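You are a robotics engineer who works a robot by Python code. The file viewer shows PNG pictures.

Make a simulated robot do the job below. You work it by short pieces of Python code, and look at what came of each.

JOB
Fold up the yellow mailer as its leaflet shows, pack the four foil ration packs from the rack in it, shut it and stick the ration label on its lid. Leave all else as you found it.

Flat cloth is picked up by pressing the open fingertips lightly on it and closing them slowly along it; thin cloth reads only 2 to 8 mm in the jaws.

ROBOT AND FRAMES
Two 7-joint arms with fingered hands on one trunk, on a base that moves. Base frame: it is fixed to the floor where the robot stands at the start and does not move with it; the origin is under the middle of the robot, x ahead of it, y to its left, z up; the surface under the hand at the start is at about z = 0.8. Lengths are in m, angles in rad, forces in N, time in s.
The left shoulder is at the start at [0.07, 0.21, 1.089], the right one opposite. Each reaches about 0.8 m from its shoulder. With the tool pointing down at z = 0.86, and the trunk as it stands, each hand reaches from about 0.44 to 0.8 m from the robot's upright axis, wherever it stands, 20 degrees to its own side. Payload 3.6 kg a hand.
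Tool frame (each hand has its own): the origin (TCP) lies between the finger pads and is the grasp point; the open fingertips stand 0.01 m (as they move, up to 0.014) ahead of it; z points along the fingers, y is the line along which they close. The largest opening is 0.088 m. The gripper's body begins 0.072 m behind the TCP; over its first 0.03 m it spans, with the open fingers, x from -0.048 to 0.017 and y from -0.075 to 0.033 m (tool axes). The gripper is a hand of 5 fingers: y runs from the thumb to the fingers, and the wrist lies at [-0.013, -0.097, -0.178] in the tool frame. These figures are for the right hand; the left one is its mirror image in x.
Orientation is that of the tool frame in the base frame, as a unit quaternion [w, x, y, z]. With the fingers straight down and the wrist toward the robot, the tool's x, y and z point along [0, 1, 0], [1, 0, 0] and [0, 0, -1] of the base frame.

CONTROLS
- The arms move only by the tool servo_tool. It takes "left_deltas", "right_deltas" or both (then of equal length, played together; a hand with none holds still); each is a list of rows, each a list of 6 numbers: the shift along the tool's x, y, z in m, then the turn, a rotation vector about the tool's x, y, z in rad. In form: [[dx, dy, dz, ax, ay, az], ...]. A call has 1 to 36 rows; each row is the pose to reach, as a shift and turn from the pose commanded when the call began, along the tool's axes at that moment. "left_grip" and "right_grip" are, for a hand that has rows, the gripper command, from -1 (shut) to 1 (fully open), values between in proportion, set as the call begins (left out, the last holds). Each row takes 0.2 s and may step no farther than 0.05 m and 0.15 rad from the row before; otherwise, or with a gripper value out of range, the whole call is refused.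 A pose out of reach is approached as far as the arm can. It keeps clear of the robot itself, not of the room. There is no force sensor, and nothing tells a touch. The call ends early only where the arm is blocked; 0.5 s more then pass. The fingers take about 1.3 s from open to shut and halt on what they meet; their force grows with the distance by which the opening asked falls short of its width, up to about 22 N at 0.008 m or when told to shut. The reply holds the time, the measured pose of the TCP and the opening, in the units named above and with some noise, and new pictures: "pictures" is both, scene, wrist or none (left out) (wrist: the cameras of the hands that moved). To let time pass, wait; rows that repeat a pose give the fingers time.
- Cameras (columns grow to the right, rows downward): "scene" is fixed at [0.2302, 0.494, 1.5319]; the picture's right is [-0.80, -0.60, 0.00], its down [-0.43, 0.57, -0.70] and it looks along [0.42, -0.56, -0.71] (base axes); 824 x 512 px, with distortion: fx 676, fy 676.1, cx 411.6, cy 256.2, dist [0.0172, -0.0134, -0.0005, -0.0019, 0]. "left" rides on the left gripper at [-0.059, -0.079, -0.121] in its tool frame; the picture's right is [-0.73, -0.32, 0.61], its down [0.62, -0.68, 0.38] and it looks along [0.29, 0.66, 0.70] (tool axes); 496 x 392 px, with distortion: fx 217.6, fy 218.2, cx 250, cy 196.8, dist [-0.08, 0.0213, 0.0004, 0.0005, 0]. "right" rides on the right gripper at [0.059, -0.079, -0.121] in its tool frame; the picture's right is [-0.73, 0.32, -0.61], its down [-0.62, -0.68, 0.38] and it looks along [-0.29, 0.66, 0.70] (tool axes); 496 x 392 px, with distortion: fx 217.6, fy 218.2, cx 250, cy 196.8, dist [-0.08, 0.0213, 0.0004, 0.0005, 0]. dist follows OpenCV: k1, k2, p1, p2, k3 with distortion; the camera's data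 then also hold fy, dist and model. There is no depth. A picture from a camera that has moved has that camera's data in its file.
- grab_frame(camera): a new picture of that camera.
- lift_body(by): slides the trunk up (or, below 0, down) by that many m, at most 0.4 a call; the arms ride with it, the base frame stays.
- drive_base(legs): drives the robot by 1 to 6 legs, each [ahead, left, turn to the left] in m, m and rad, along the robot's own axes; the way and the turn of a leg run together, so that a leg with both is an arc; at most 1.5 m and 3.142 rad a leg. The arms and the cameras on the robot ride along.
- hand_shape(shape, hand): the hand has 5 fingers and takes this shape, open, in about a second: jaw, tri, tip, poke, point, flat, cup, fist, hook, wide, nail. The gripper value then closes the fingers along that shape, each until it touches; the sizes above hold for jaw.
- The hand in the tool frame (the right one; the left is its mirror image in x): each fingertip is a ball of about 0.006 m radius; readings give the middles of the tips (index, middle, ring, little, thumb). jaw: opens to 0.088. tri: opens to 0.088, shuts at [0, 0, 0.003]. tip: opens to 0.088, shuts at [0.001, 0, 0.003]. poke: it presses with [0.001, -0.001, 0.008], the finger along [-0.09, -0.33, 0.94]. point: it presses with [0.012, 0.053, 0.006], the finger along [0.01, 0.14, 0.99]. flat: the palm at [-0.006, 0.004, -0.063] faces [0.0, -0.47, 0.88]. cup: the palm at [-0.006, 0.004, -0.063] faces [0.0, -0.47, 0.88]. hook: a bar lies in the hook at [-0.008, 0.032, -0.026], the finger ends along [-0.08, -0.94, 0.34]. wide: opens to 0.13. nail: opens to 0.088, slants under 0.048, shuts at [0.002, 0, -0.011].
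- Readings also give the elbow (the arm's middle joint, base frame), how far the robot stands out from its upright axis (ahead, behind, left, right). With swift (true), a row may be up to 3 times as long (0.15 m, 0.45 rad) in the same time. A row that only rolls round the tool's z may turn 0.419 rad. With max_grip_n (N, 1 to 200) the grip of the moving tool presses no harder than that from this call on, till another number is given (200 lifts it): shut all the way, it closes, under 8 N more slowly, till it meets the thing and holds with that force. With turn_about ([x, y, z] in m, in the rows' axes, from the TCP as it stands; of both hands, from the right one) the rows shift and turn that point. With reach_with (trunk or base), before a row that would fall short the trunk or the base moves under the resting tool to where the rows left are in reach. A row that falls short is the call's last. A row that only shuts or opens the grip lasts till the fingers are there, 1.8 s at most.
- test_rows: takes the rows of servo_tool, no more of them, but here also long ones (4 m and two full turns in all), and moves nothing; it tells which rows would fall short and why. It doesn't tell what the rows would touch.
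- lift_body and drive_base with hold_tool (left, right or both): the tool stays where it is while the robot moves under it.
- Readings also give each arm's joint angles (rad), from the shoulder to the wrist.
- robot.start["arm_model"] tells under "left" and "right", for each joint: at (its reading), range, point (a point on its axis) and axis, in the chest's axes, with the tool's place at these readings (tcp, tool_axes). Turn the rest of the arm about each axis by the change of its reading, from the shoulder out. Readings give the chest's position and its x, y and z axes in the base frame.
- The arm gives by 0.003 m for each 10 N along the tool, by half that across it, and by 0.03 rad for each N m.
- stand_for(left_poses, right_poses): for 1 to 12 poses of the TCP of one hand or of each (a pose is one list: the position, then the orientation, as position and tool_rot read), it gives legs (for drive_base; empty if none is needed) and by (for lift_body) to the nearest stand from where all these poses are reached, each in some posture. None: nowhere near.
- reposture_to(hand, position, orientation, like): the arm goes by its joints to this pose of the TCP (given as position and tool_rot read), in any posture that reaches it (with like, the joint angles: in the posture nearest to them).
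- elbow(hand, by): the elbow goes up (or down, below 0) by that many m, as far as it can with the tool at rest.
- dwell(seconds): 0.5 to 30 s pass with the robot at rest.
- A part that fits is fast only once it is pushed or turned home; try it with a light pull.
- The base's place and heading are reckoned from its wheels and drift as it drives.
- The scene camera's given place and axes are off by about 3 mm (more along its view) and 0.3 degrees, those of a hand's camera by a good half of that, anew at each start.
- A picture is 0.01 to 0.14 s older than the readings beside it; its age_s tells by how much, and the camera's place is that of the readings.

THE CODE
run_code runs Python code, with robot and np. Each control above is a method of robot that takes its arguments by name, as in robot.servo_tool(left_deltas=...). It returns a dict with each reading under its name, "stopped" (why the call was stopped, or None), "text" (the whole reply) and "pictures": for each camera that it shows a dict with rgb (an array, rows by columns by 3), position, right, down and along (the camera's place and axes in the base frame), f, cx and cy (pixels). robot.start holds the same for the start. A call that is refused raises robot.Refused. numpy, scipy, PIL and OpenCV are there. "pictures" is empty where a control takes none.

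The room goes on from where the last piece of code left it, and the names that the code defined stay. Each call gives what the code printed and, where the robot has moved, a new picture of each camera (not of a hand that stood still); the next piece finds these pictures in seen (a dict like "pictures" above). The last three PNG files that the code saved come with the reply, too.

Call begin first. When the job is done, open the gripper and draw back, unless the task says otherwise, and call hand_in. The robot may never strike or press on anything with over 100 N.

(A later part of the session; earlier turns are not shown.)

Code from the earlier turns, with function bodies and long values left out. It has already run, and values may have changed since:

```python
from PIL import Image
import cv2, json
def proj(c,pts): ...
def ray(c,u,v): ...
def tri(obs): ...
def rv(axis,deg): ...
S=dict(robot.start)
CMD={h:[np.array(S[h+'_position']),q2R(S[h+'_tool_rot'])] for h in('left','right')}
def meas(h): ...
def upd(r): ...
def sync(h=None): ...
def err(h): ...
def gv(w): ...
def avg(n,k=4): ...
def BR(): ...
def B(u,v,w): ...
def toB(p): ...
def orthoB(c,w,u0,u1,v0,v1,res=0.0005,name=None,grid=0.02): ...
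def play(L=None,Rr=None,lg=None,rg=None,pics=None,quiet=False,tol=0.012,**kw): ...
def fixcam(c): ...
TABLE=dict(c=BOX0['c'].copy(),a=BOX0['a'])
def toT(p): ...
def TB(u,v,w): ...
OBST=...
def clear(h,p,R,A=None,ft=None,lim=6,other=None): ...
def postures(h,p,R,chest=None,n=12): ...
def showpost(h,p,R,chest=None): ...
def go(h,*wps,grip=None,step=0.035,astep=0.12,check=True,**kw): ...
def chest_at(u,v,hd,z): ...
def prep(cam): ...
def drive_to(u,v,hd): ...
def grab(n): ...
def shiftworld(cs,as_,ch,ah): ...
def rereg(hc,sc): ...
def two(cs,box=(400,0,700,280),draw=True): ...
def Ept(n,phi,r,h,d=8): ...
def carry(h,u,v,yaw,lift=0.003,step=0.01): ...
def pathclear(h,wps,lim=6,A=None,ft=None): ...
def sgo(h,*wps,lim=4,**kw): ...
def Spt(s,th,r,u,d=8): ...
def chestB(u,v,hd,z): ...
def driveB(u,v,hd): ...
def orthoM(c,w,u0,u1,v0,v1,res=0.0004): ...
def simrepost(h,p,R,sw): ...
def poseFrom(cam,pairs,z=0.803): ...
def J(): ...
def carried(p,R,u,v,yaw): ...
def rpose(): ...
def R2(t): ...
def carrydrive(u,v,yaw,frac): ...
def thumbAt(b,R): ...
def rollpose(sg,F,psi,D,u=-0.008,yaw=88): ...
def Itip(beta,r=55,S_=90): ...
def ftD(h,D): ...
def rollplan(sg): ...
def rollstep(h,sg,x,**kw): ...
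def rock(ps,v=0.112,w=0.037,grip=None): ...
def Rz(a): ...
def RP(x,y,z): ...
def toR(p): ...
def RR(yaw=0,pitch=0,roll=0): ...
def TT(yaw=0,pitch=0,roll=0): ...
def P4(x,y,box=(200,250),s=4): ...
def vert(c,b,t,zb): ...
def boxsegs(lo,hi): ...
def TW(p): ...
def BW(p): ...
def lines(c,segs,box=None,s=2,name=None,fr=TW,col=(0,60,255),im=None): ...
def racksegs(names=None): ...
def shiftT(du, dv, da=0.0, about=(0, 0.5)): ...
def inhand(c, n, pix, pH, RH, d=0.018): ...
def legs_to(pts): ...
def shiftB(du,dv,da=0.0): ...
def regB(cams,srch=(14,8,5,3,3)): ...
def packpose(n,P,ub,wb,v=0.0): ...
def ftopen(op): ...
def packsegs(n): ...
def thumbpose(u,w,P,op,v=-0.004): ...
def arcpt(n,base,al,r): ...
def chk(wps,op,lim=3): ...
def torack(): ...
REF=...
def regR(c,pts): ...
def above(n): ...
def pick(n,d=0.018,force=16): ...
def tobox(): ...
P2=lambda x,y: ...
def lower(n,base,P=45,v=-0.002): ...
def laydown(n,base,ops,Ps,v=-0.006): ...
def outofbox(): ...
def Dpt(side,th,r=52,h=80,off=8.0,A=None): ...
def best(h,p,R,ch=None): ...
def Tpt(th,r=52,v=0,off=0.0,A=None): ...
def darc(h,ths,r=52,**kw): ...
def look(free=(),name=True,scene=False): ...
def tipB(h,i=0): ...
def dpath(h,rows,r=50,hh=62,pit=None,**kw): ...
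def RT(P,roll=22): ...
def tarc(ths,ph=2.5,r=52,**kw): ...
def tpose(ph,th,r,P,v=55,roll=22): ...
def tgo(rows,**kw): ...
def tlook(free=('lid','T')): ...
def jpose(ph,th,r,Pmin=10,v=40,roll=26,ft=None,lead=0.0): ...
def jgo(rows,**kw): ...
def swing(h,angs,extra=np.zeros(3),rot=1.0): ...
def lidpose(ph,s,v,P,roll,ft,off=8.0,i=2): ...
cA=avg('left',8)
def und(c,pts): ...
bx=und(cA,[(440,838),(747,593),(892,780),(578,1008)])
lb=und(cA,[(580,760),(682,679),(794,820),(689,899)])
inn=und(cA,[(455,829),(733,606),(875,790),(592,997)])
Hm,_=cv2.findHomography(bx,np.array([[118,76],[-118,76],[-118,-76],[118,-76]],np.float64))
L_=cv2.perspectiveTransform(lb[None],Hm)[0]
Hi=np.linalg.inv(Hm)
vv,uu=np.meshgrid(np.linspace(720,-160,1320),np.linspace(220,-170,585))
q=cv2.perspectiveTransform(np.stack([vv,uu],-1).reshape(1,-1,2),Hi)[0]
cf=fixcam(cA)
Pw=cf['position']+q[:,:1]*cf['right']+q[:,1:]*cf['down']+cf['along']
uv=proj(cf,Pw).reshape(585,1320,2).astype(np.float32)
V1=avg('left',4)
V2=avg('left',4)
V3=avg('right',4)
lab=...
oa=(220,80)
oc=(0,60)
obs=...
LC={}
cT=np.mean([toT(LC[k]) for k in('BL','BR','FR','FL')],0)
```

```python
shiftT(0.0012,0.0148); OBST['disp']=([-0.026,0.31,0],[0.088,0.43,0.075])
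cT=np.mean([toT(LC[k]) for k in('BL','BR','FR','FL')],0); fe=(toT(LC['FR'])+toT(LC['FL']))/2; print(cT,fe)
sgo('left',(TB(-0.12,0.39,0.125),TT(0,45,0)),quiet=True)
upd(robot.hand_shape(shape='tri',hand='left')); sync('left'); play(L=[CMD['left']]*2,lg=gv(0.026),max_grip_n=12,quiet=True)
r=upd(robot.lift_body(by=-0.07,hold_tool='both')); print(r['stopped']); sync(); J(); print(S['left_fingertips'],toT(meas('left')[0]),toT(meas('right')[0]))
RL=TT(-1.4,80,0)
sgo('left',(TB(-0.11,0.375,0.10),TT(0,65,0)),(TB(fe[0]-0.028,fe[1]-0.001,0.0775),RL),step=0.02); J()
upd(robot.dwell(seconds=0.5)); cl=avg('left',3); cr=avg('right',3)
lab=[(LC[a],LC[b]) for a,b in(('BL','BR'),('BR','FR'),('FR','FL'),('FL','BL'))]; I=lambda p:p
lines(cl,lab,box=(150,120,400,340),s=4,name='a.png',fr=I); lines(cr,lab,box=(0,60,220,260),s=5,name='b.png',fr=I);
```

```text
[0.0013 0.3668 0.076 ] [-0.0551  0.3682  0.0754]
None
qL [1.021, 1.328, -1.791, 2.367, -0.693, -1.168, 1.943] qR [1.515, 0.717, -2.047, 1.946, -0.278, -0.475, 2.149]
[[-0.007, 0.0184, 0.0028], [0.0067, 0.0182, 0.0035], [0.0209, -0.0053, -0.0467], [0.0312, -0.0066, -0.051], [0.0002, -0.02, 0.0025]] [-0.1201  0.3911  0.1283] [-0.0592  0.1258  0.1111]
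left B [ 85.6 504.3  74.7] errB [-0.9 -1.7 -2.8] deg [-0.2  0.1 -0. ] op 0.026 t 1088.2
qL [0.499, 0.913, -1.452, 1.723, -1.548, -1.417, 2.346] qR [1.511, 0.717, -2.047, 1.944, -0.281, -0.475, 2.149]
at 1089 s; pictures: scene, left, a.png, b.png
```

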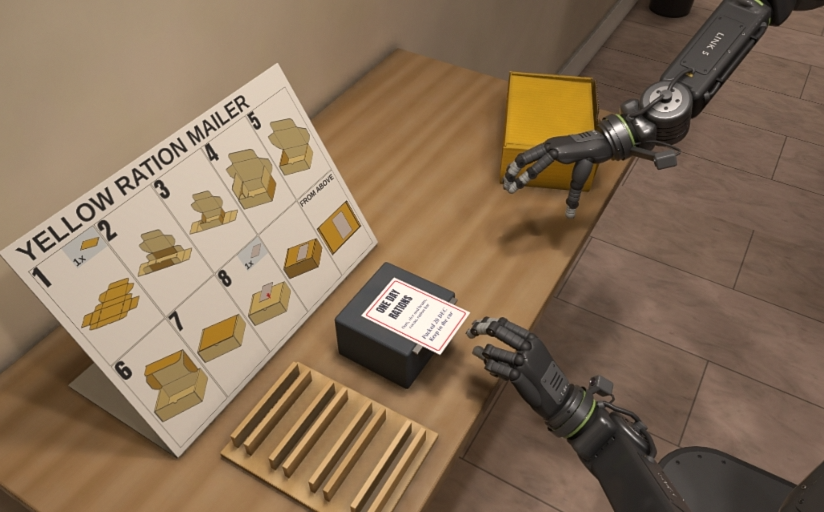

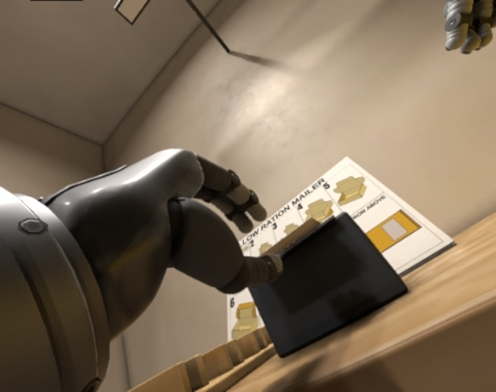

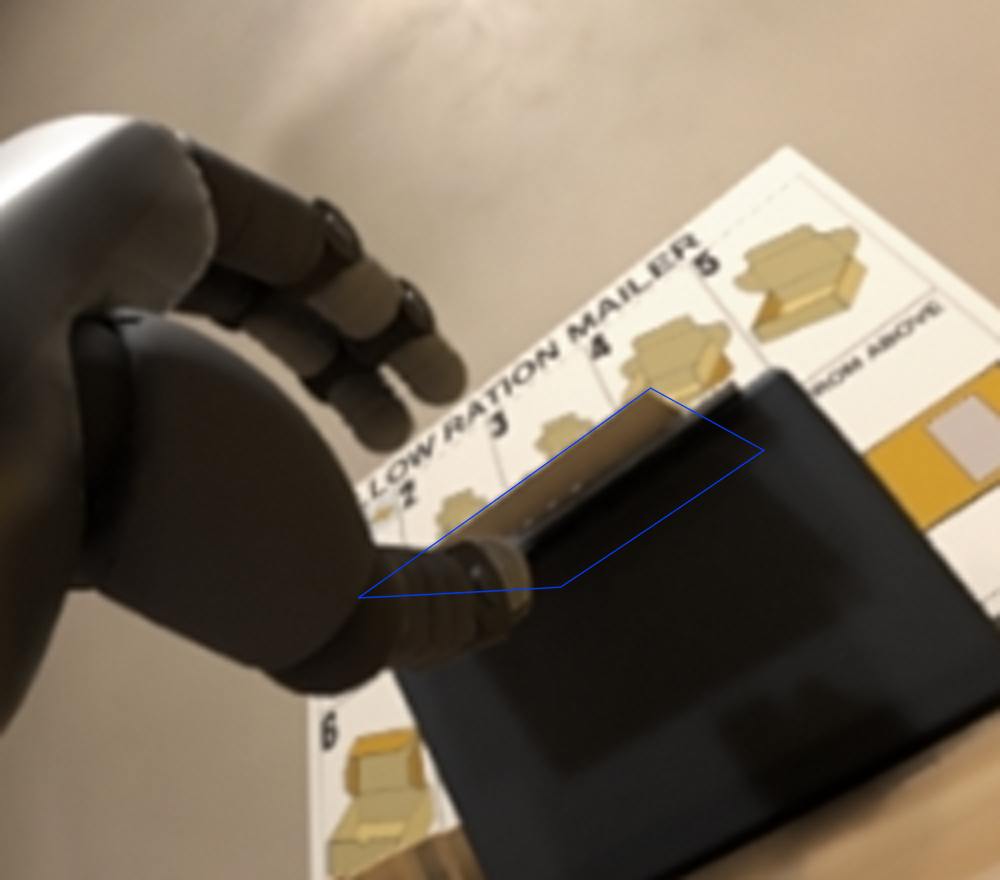

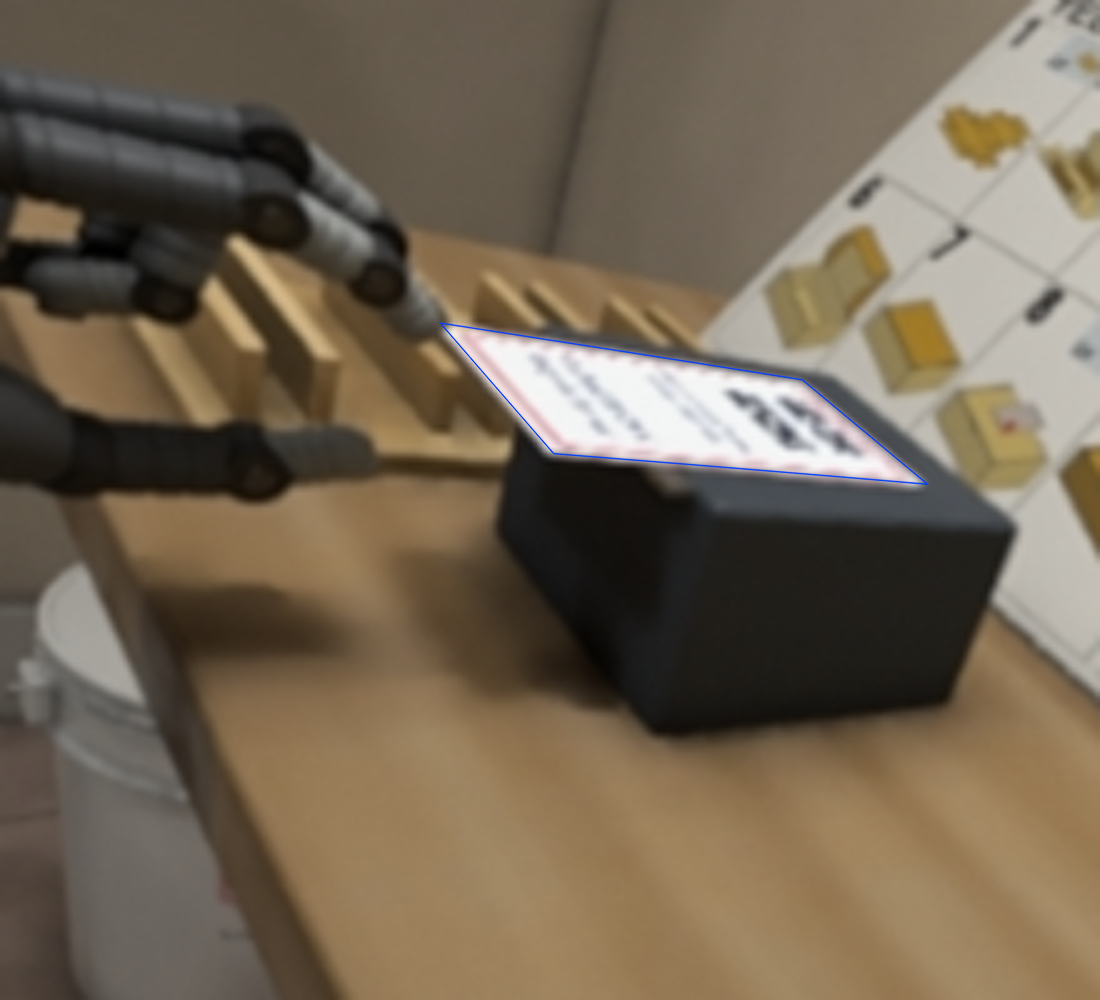

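```python
r=upd(robot.elbow(hand='left',by=-0.12)); print(r['stopped'],toT(S['left_elbow'])); J()
pin=np.array([0,-0.0008,0.003])
def pinpose(pw,R): return (pw-R@pin,R)
gp=TB(fe[0]+0.011,fe[1],0.0757)
go('left',pinpose(TB(fe[0]-0.01,fe[1],0.0765),RL),pinpose(gp,RL),step=0.006); J()
upd(robot.dwell(seconds=0.5)); p,R=meas('left'); print(toT(p+R@pin),toT(gp))
cl=avg('left',3); cr=avg('right',3)
lines(cl,lab,box=(150,120,400,340),s=4,name='a.png',fr=I); lines(cr,lab,box=(0,60,220,260),s=5,name='b.png',fr=I);
```

```text
None [-0.5529  0.4409  0.0816]
qL [-0.229, 0.337, -0.201, 1.719, -2.552, -0.653, 2.794] qR [1.511, 0.716, -2.047, 1.943, -0.279, -0.473, 2.15]
left B [120.  491.7  74.1] errB [-0.5 -1.7 -2.9] deg [-0.1 -0.  -0. ] op 0.0264 t 1092.3
qL [-0.077, 0.422, -0.335, 1.609, -2.353, -0.707, 2.681] qR [1.51, 0.717, -2.046, 1.943, -0.281, -0.475, 2.15]
[-0.044   0.3666  0.0731] [-0.0441  0.3682  0.0757]
at 1093 s; pictures: scene, left, a.png, b.png
```

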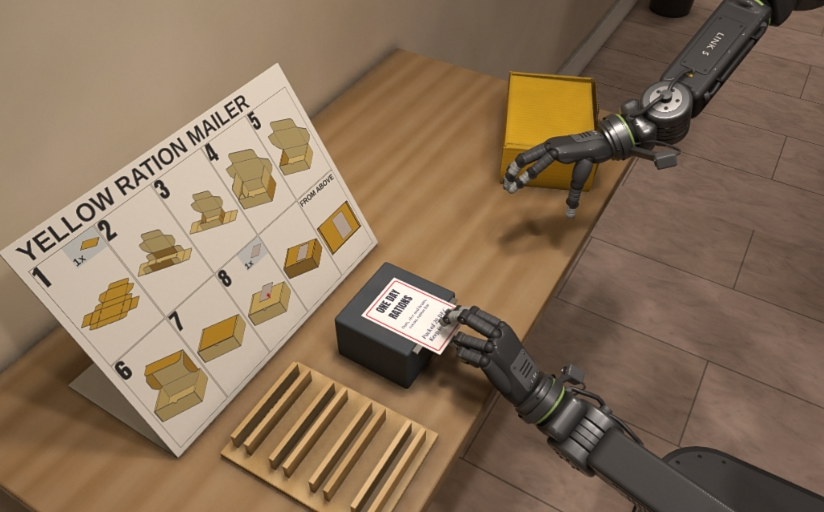

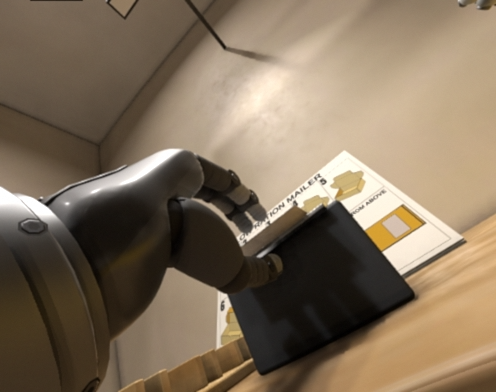

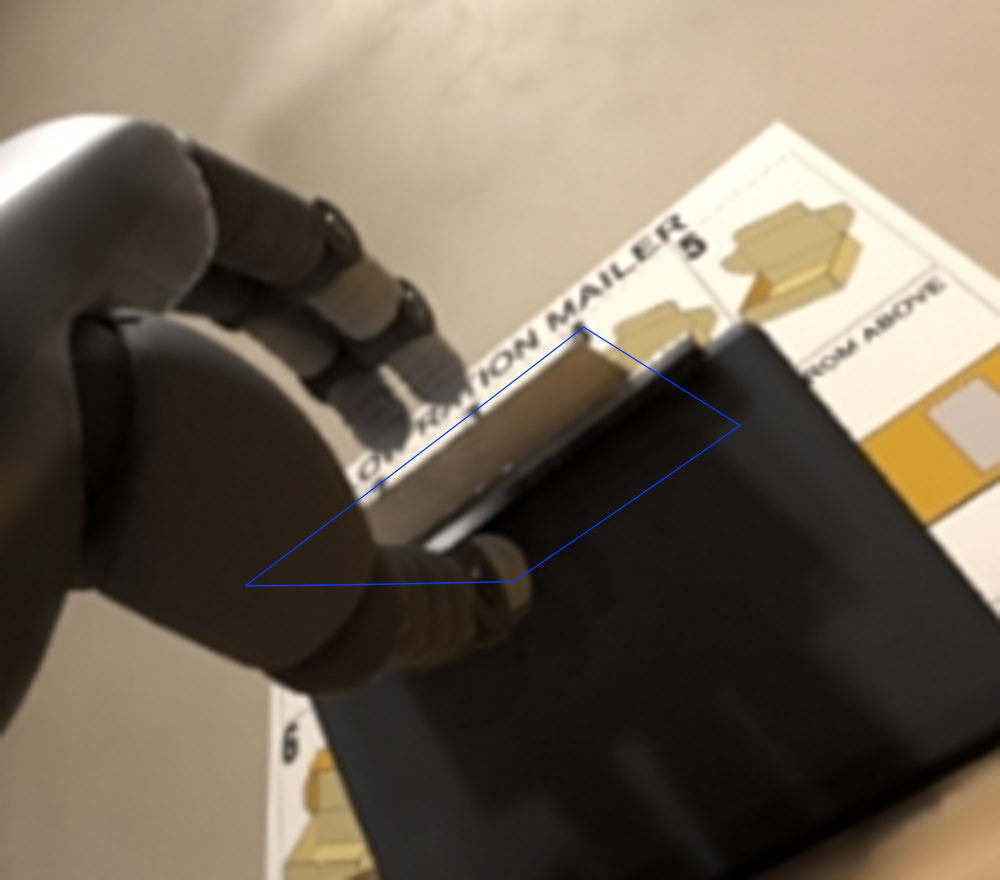

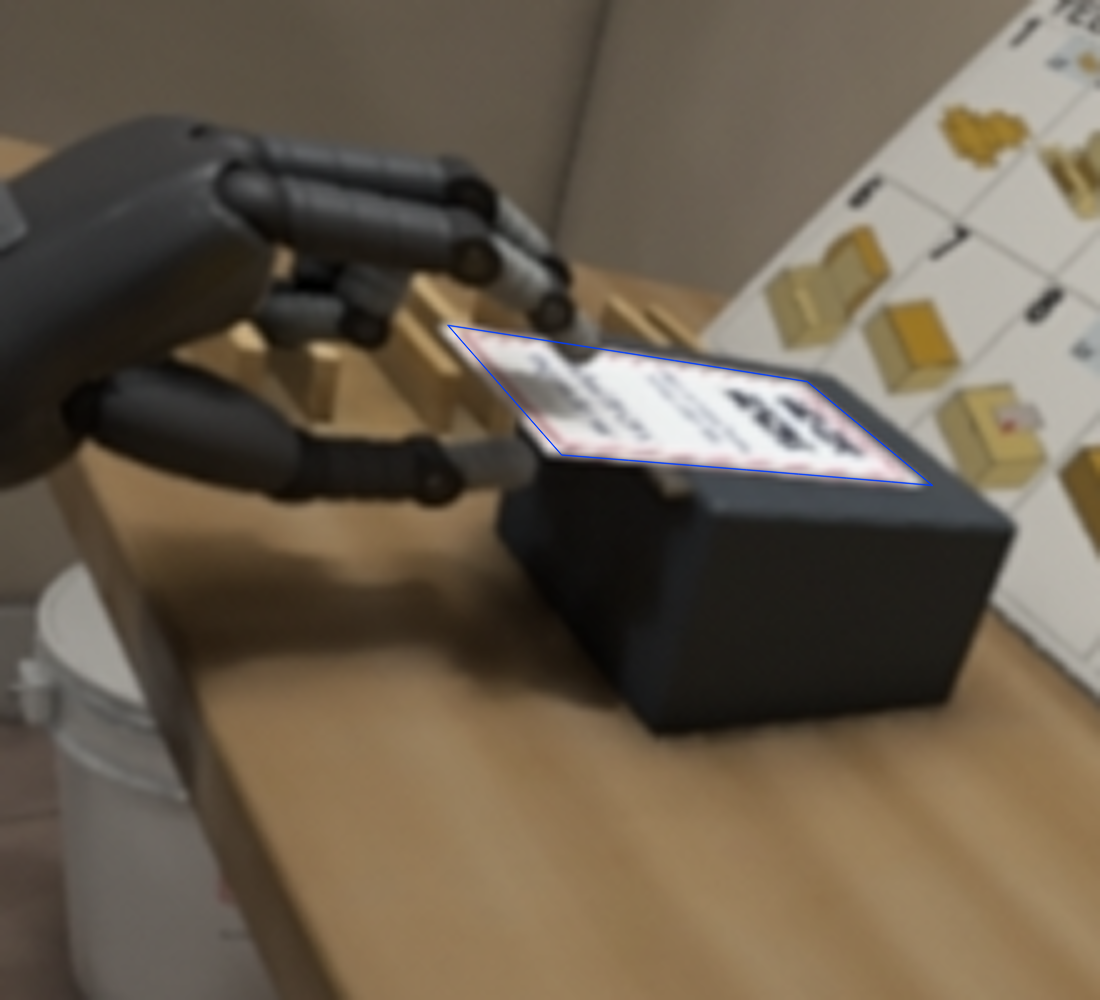

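```python
p,R=CMD['left']; go('left',(p+[0,0,0.0018],R),quiet=True)
play(L=[CMD['left']]*2,lg=-1,max_grip_n=7); upd(robot.dwell(seconds=1.0)); print(S['left_opening'],S['left_fingertips'],err('left'))
cl=avg('left',3); cr=avg('right',3)
lines(cl,lab,box=(150,120,400,340),s=4,name='a.png',fr=I); lines(cr,lab,box=(0,60,220,260),s=5,name='b.png',fr=I);
```

```text
left B [121.6 491.4  77.3] errB [ 1.2 -2.  -1.5] deg [-0.  -0.  -0.2] op 0.0004 t 1095.5
0.0004 [[-0.0071, 0.0031, 0.0031], [0.0081, 0.0028, 0.0045], [0.0214, -0.0052, -0.0526], [0.0315, -0.0048, -0.0596], [-0.0006, -0.0069, 0.0015]] (array([ 0.002 , -0.0012, -0.0015]), array([-0.0121,  0.1079, -0.0492]))
at 1097 s; pictures: scene, left, a.png, b.png
```

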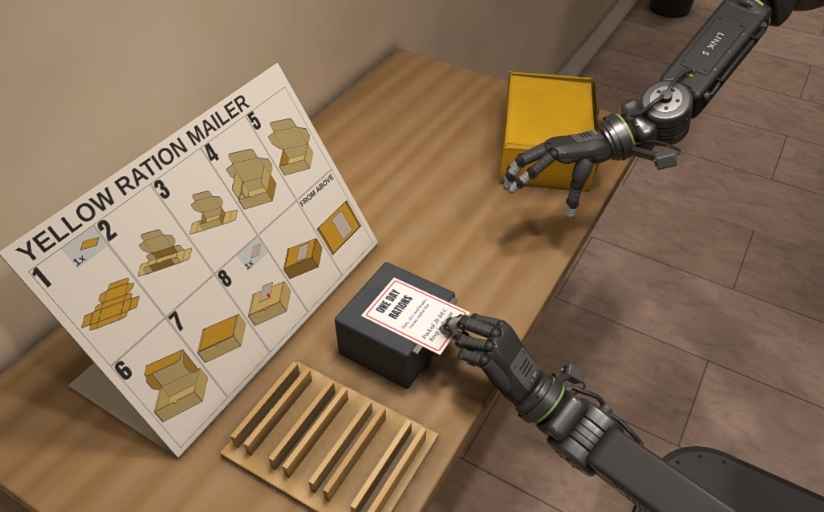

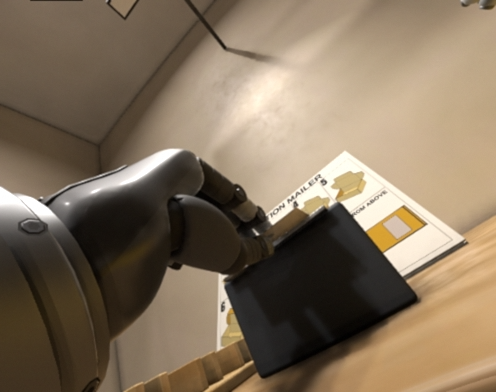

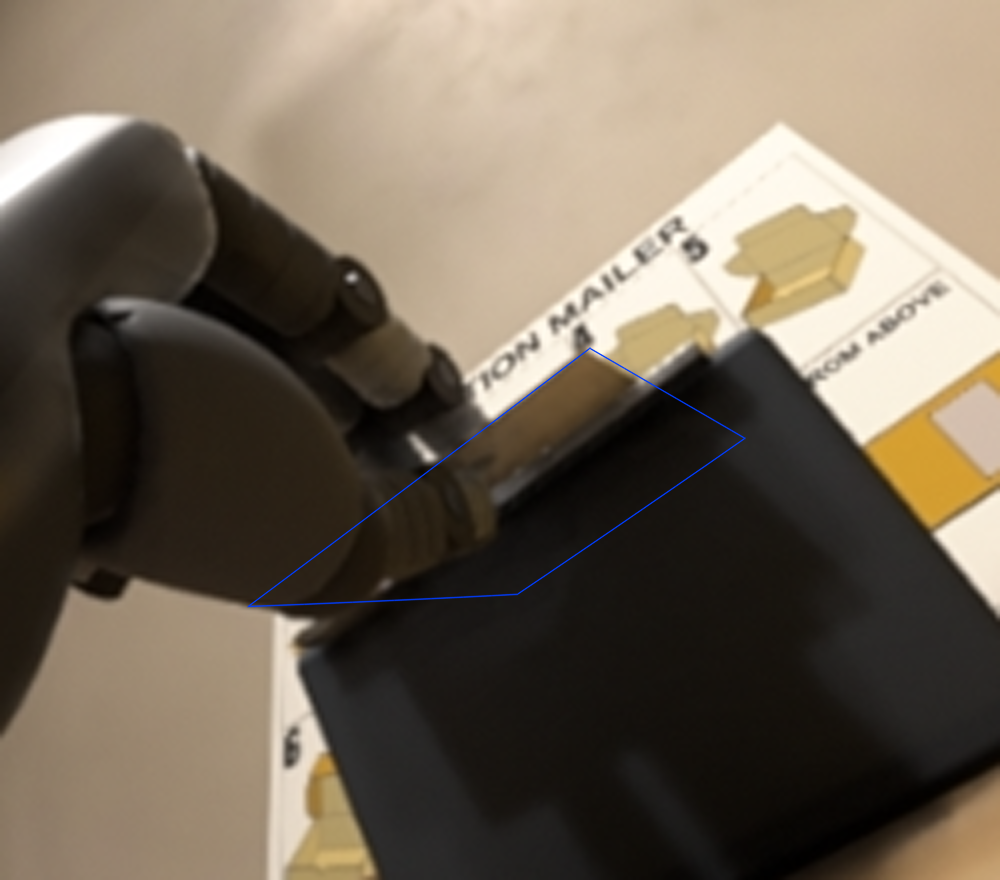

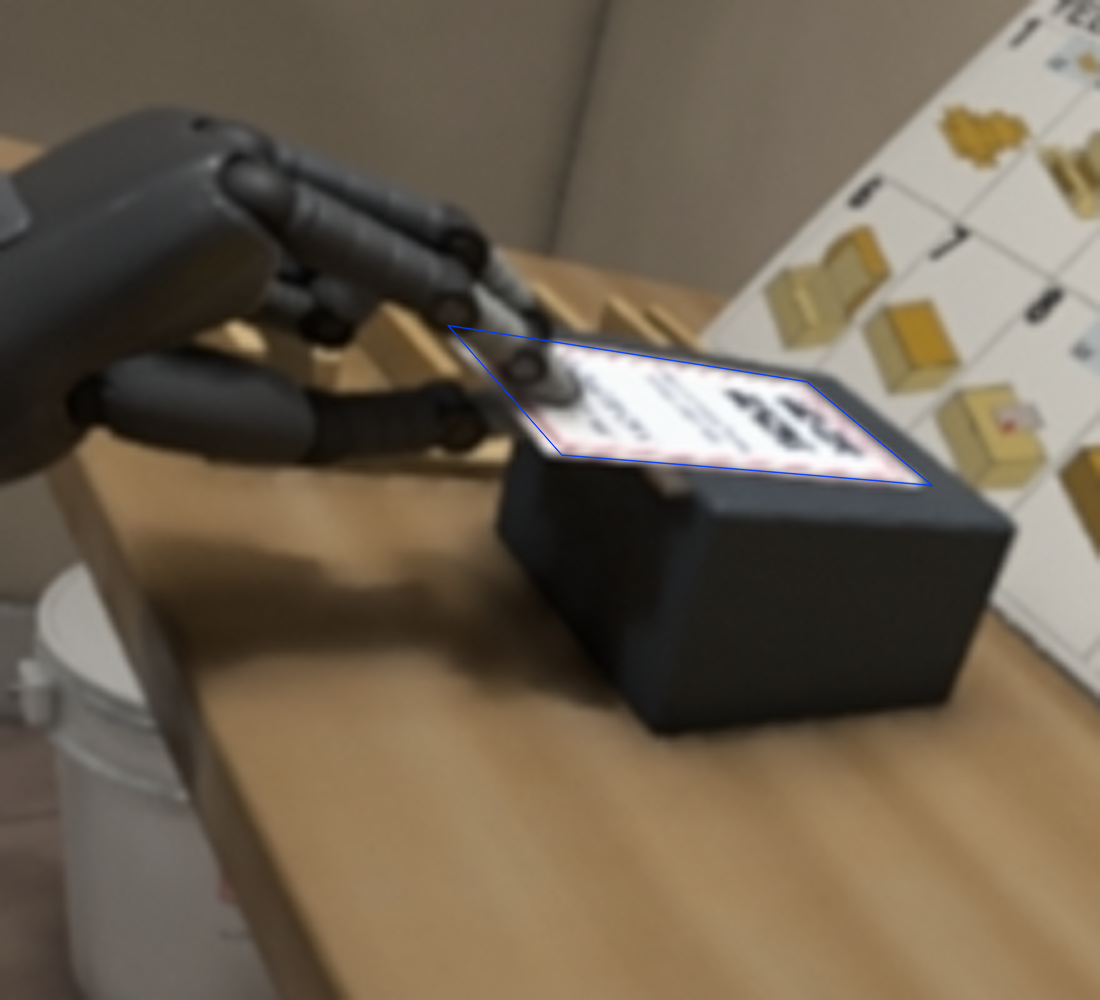

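```python
far=(LC['BL']+LC['BR'])/2; vT=Rz(TABLE['a']+np.radians(-1.4))[:,1]; p0L,R0L=CMD['left']
def peel(angs,rot=0.5,extra=0):
    return [(far+rv(vT,a)@(p0L-far),rv(vT,a*rot)@R0L) for a in angs]
print(toT(peel([7])[0][0]),toT(p0L))
go('left',*peel([1.5,3,4.5,6,7]),grip=-1,max_grip_n=14,step=0.003); upd(robot.dwell(seconds=0.5)); print(S['left_fingertips'])
cl=avg('left',3); cr=avg('right',3)
lines(cl,lab,box=(150,120,400,340),s=4,name='a.png',fr=I); lines(cr,lab,box=(0,60,220,260),s=5,name='b.png',fr=I);
```

```text
[-0.0459  0.3682  0.0915] [-0.0469  0.3683  0.0788]
left B [121.2 493.2  89.5] errB [-0.3  0.3 -2. ] deg [-0.  -0.1  0. ] op 0.0004 t 1097.9
[[-0.0071, 0.0031, 0.0031], [0.0082, 0.0025, 0.0042], [0.0212, -0.0043, -0.0547], [0.0307, -0.0031, -0.0592], [-0.0009, -0.0053, 0.0027]]
at 1098 s; pictures: scene, left, a.png, b.png
```

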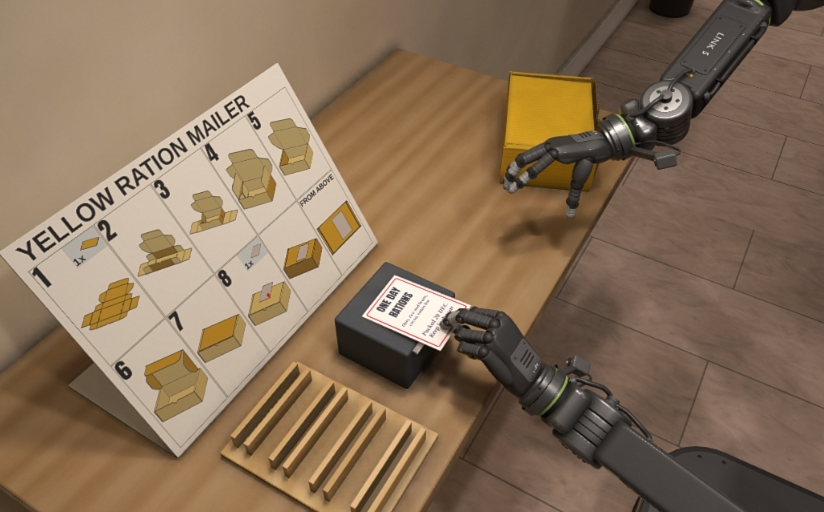

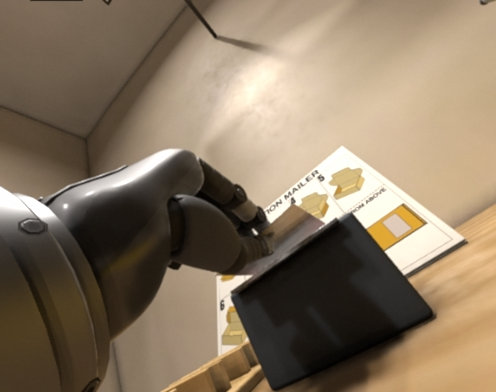

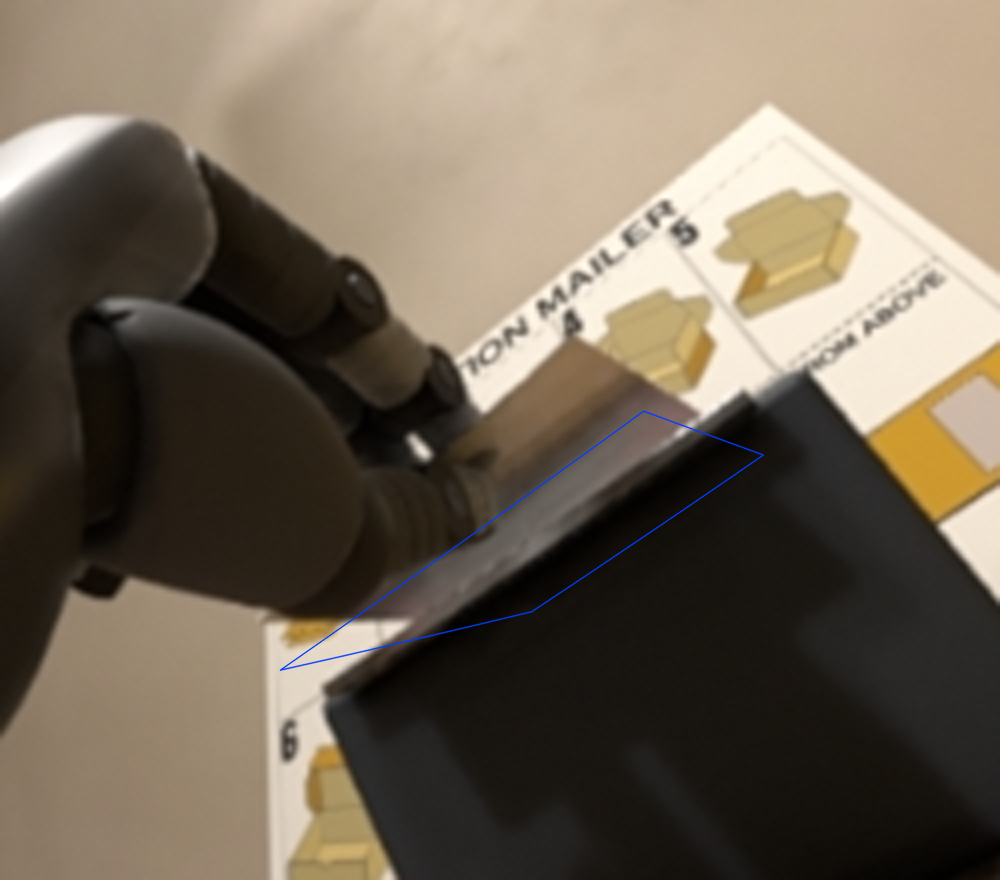

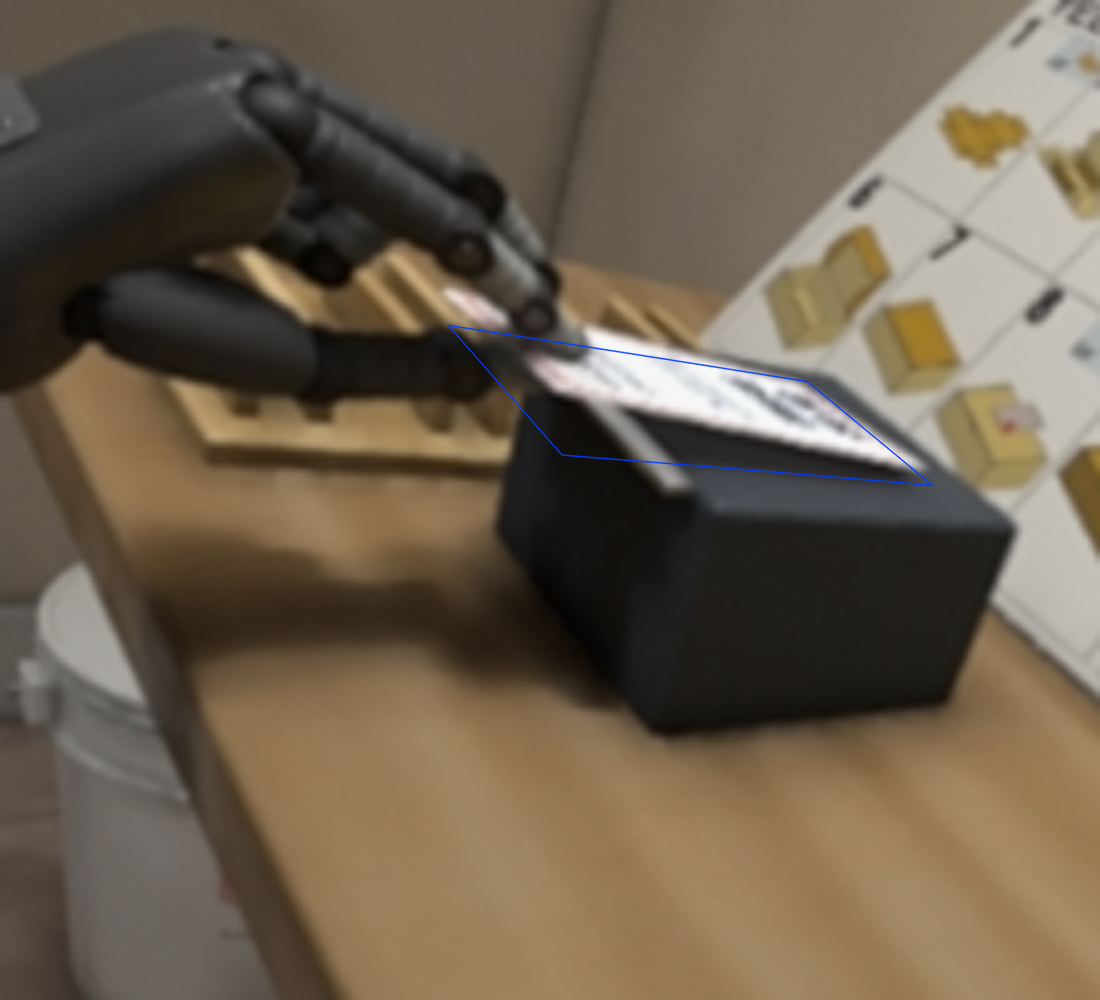

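```python
import inspect
p,R=CMD['left']
print(toT(p))
r=go('left',(p+np.array([0,0,0.02]),R),(p+np.array([0,0,0.045]),R),step=0.006)
print(S['left_opening'],S['left_joint angles'],err('left'))
```

```text
[-0.0459  0.3682  0.0915]
left B [121.7 493.6 134. ] errB [ 0.3  0.6 -2.5] deg [ 0.  -0.  -0.2] op 0.0004 t 1100.6
0.0004 [-0.133, 0.374, -0.182, 1.874, -2.194, -0.401, 2.471] (array([-0.0001,  0.0007, -0.0025]), array([ 0.0258, -0.0456, -0.1516]))
at 1101 s; pictures: scene, left
```

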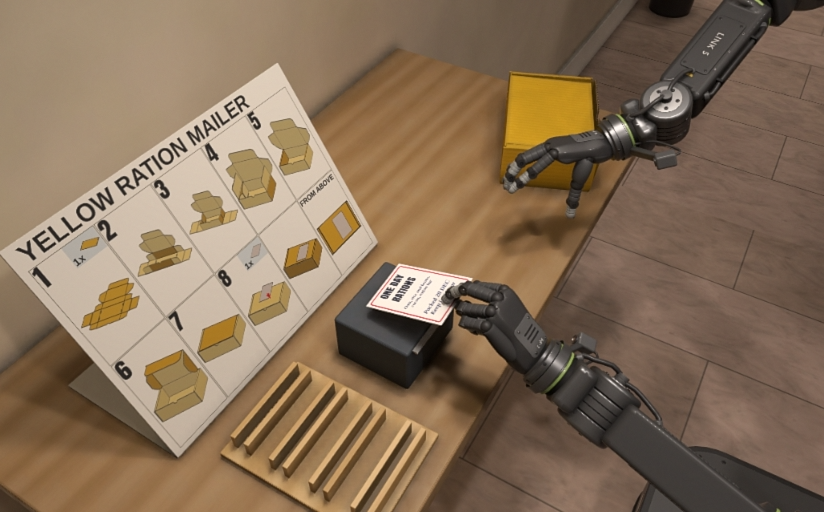

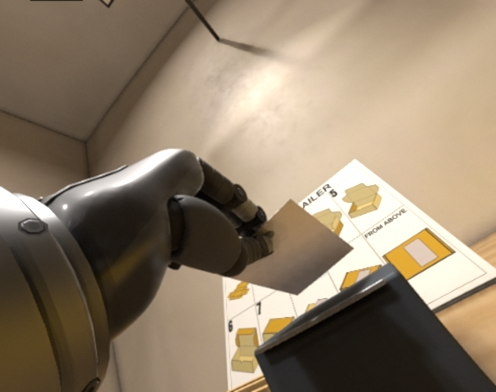

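```python
from PIL import Image
cs=avg('scene',4); cl=avg('left',4); cr=avg('right',4)
def crop(c,box,s,name):
    im=Image.fromarray(np.clip(c['rgb'],0,255).astype(np.uint8)).crop(box)
    im=im.resize((im.width*s,im.height*s),Image.BICUBIC); im.save(name)
crop(cs,(350,240,510,350),6,'a.png')
crop(cl,(210,180,370,310),6,'b.png')
crop(cr,(0,0,496,392),2,'c.png')
```

```text
at 1101 s; pictures: a.png, b.png, c.png
```

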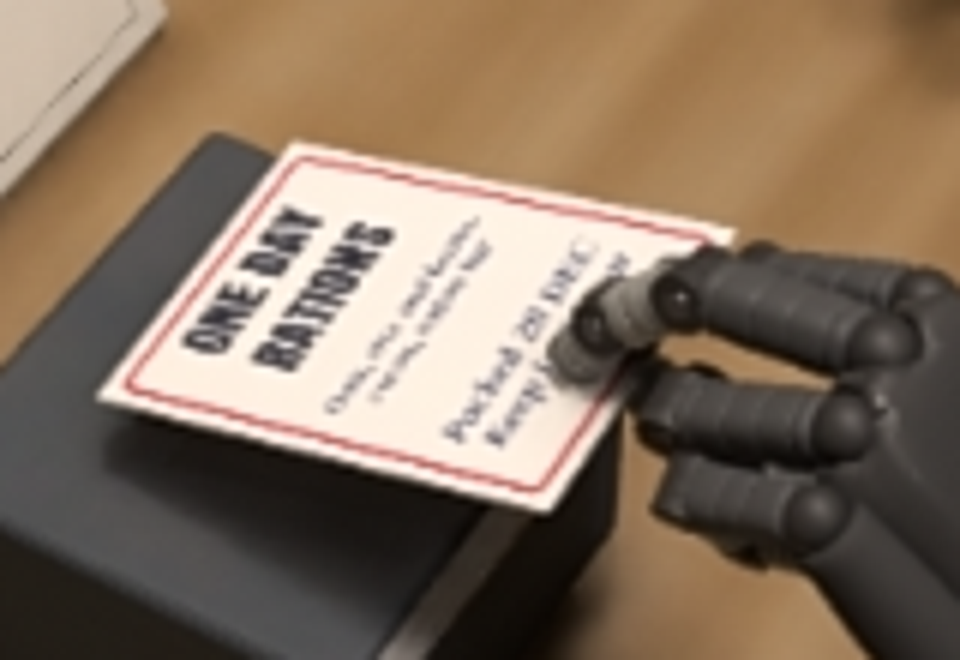

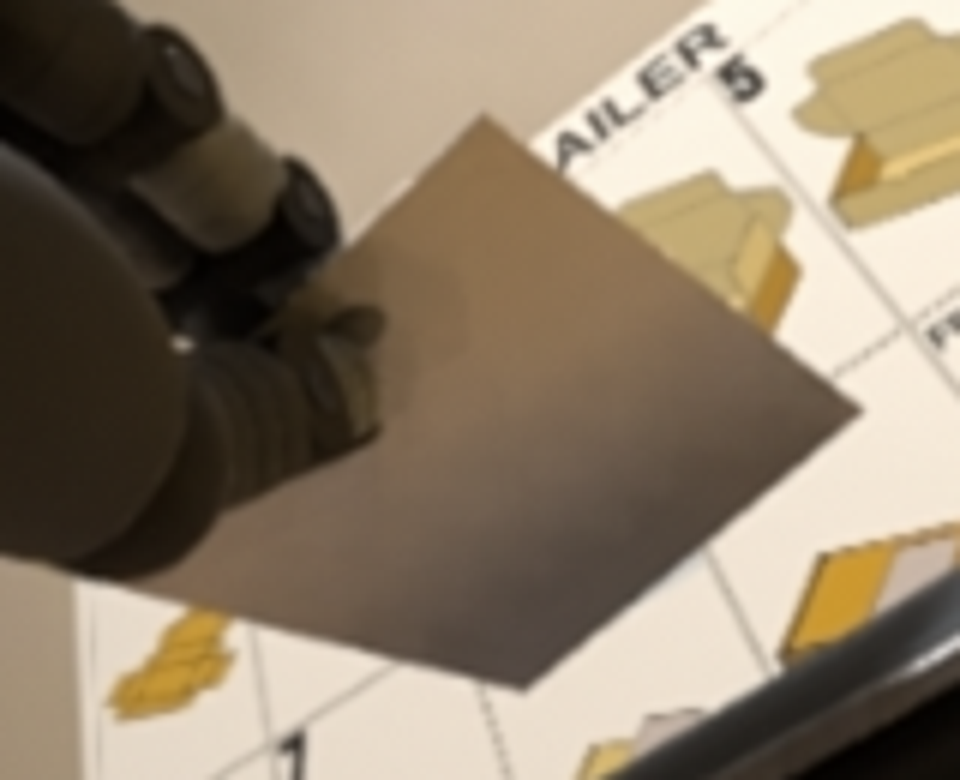

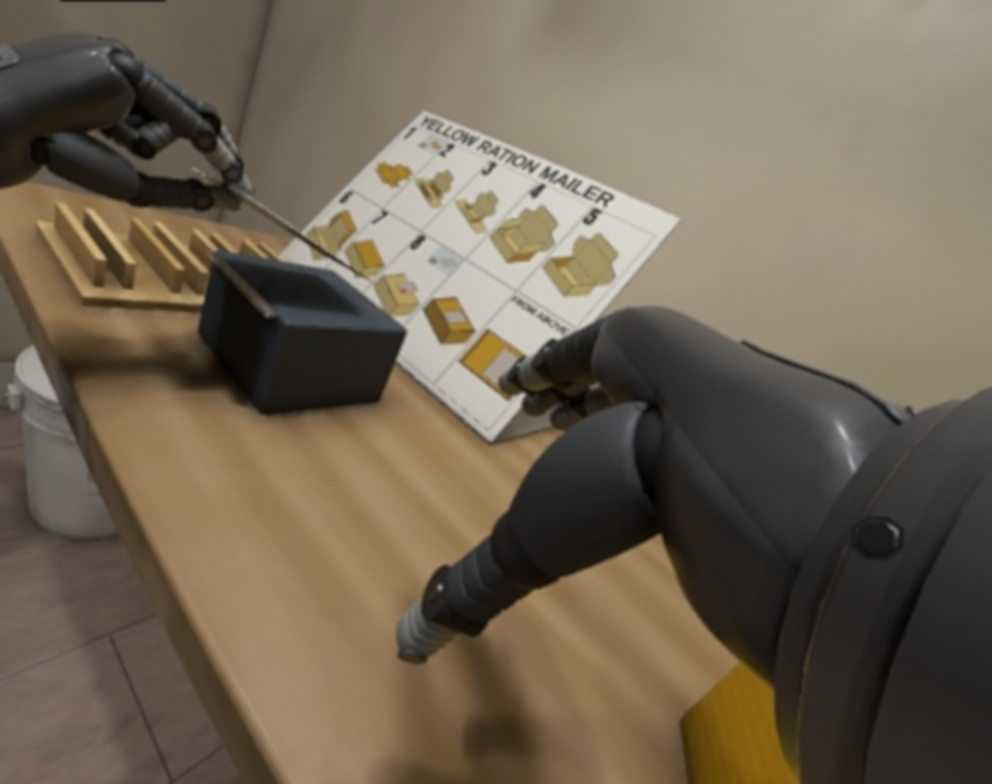

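```python
from scipy.optimize import least_squares
from scipy.spatial.transform import Rotation as Rot
print(P4(0,0,(350,240),6))
obsS={'BR':P4(292,141,(350,240),6),'BL':P4(96,400,(350,240),6),'FL':P4(551,513,(350,240),6),'FR':P4(738,231,(350,240),6)}
obsL={'BR':P4(862,409,(210,180),6),'BL':P4(525,691,(210,180),6),'FR':P4(484,112,(210,180),6)}
LL,LW=0.113,0.077
def labc(LL=0.113,LW=0.077):
    return {'BR':np.array([LL/2,-LW/2,0]),'BL':np.array([LL/2,LW/2,0]),'FL':np.array([-LL/2,LW/2,0]),'FR':np.array([-LL/2,-LW/2,0])}
for k in obsL: print(k, tri([(cs,*obsS[k]),(cl,*obsL[k])]))
pm,Rm=meas('left')
def fitlab(obs,x0,pm,Rm,wp=300):
    def res(x):
        Rl=Rot.from_rotvec(x[3:6]).as_matrix(); out=[]
        for c,o in obs:
            for k,uv in o.items():
                out+=list(np.array(proj(c,[x[:3]+Rl@labc()[k]])).ravel()[:2]-np.array(uv))
        if wp: out.append(wp*((pm+Rm@pin-x[:3])@Rl[:,2]))
        return np.array(out)
    s=least_squares(res,x0); return s
s=fitlab([(cs,obsS),(cl,obsL)],np.r_[0.55,0.05,0.93,0,0.1,0.1],pm,Rm)
print(s.x,np.round(s.fun,2))
Rl=Rot.from_rotvec(s.x[3:6]).as_matrix()
print('label in T', toT(s.x[:3]), Rot.from_matrix(Rz(-TABLE['a'])@Rl).as_euler('ZYX',degrees=True))
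LH=(Rm.T@(s.x[:3]-pm),Rm.T@Rl)
print(LH)
print('pin in label',Rl.T@(pm+Rm@pin-s.x[:3]))
print(S['left_fingertips'])
print([np.round(Rl.T@(np.array(t)-s.x[:3]),4) for t in S['left_fingertips']])
```

```text
(349.5833333333333, 239.58333333333334)
BR (array([0.6014, 0.0125, 0.9019]), [0.00155327570385692, 0.0015532757038567834])
BL (array([0.5947, 0.0874, 0.8928]), [0.0023146523838668822, 0.0023146523838669083])
FR (array([0.4935, 0.0054, 0.9381]), [0.0012932829703723948, 0.0012932829703725182])
[ 0.5437  0.0463  0.916  -0.1355  0.3197  0.0795] [ 1.19 -1.79  1.01 -1.6  -0.56 -0.68  0.27 -1.58 -0.06  0.35 -1.61  2.   -0.07  1.26  0.91]
label in T [-0.003   0.3653  0.116 ] [-3.2156 18.5632 -7.2776]
(array([-0.0025, -0.0076,  0.0459]), array([[-0.0276,  0.9927,  0.1178],
       [-0.0892, -0.1198,  0.9888],
       [ 0.9956,  0.0168,  0.0918]]))
pin in label [-0.0434  0.001   0.003 ]
[[-0.0071, 0.0031, 0.0031], [0.0062, 0.0017, 0.0034], [0.0212, -0.0043, -0.0547], [0.0307, -0.0031, -0.0592], [-0.0013, -0.0042, 0.0019]]
[array([-0.2331,  0.1216, -1.0342]), array([-0.2206,  0.1189, -1.03  ]), array([-0.1883,  0.1185, -1.0809]), array([-0.1778,  0.1192, -1.082 ]), array([-0.2276,  0.114 , -1.0346])]
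at 1101 s; pictures: none, as the robot has not moved
```

```python
cs=avg('scene',8); cl=avg('left',8)
crop(cs,(230,165,380,335),6,'a.png')
crop(cl,(330,195,480,315),7,'b.png')
```

```text
at 1101 s; pictures: a.png, b.png
```

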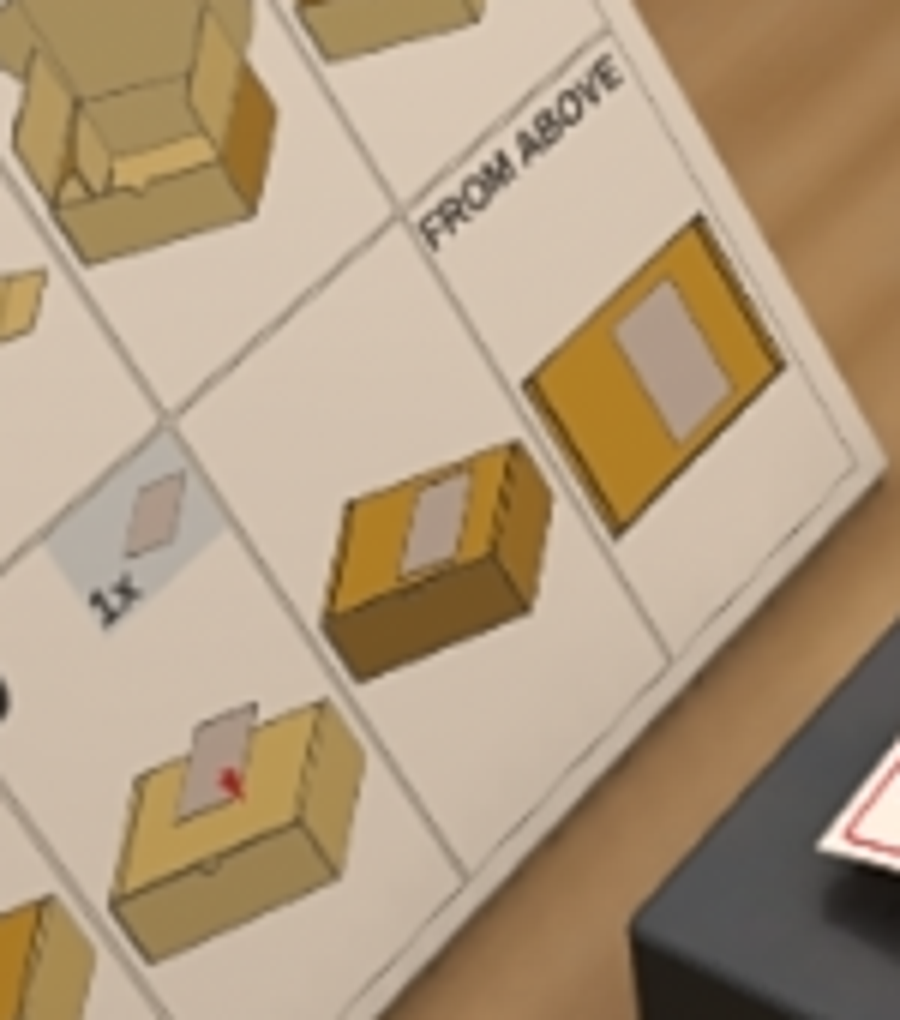

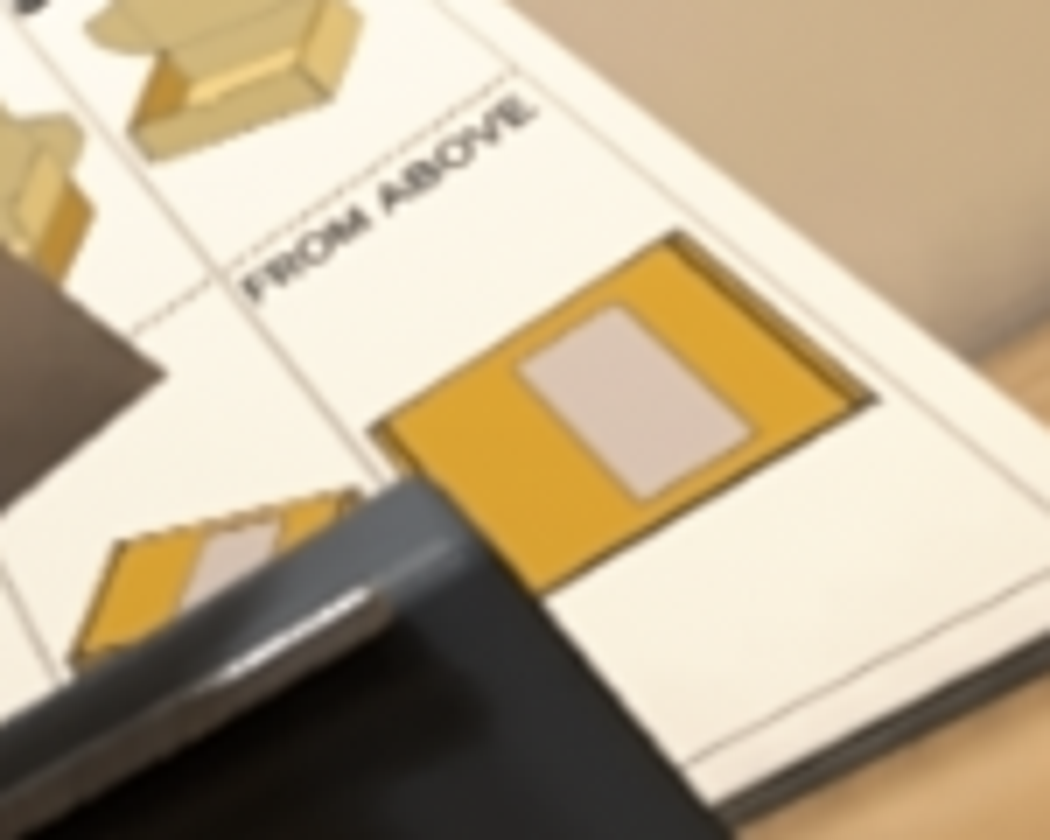

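```python
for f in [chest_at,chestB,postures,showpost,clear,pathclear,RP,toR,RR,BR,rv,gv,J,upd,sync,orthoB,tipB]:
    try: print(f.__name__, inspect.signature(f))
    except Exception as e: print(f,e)
def labpose(far_b,tilt,yaw=0,roll=0):
    # tool pose that puts the label's far-edge middle at box coords far_b, far end down by tilt
    Rl=BR()@Rz(np.radians(yaw))@Rot.from_euler('y',tilt,degrees=True).as_matrix()@Rot.from_euler('x',roll,degrees=True).as_matrix()
    c=B(*far_b)-Rl@np.array([0.0565,0,0])
    R=Rl@LH[1].T
    return c-R@LH[0],R
pt,Rt=labpose((0.0575,-0.0195,0.077),18)
print(toB(pt),np.round(BR().T@Rt,3))
print(S['robot x, y, heading'],S['chest position'],S['trunk travel left (down, up)'])
print(toB(np.r_[S['robot x, y, heading'][:2],0.8]))
print(best('left',*CMD['left']))
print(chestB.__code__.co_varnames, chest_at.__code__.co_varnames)
```

```text
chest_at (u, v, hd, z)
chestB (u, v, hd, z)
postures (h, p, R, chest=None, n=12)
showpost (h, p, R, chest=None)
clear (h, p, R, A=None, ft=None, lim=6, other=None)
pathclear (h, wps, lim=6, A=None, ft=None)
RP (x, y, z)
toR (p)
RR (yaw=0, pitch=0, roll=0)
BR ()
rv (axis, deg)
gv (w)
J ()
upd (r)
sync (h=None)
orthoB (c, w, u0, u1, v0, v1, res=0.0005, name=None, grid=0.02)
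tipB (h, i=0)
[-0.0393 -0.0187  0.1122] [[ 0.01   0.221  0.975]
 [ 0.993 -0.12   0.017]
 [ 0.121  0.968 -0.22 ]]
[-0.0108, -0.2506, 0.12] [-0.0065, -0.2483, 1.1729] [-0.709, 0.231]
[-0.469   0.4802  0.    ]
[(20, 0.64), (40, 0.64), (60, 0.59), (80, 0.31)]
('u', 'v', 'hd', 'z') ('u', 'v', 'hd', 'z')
at 1101 s; pictures: none, as the robot has not moved
```

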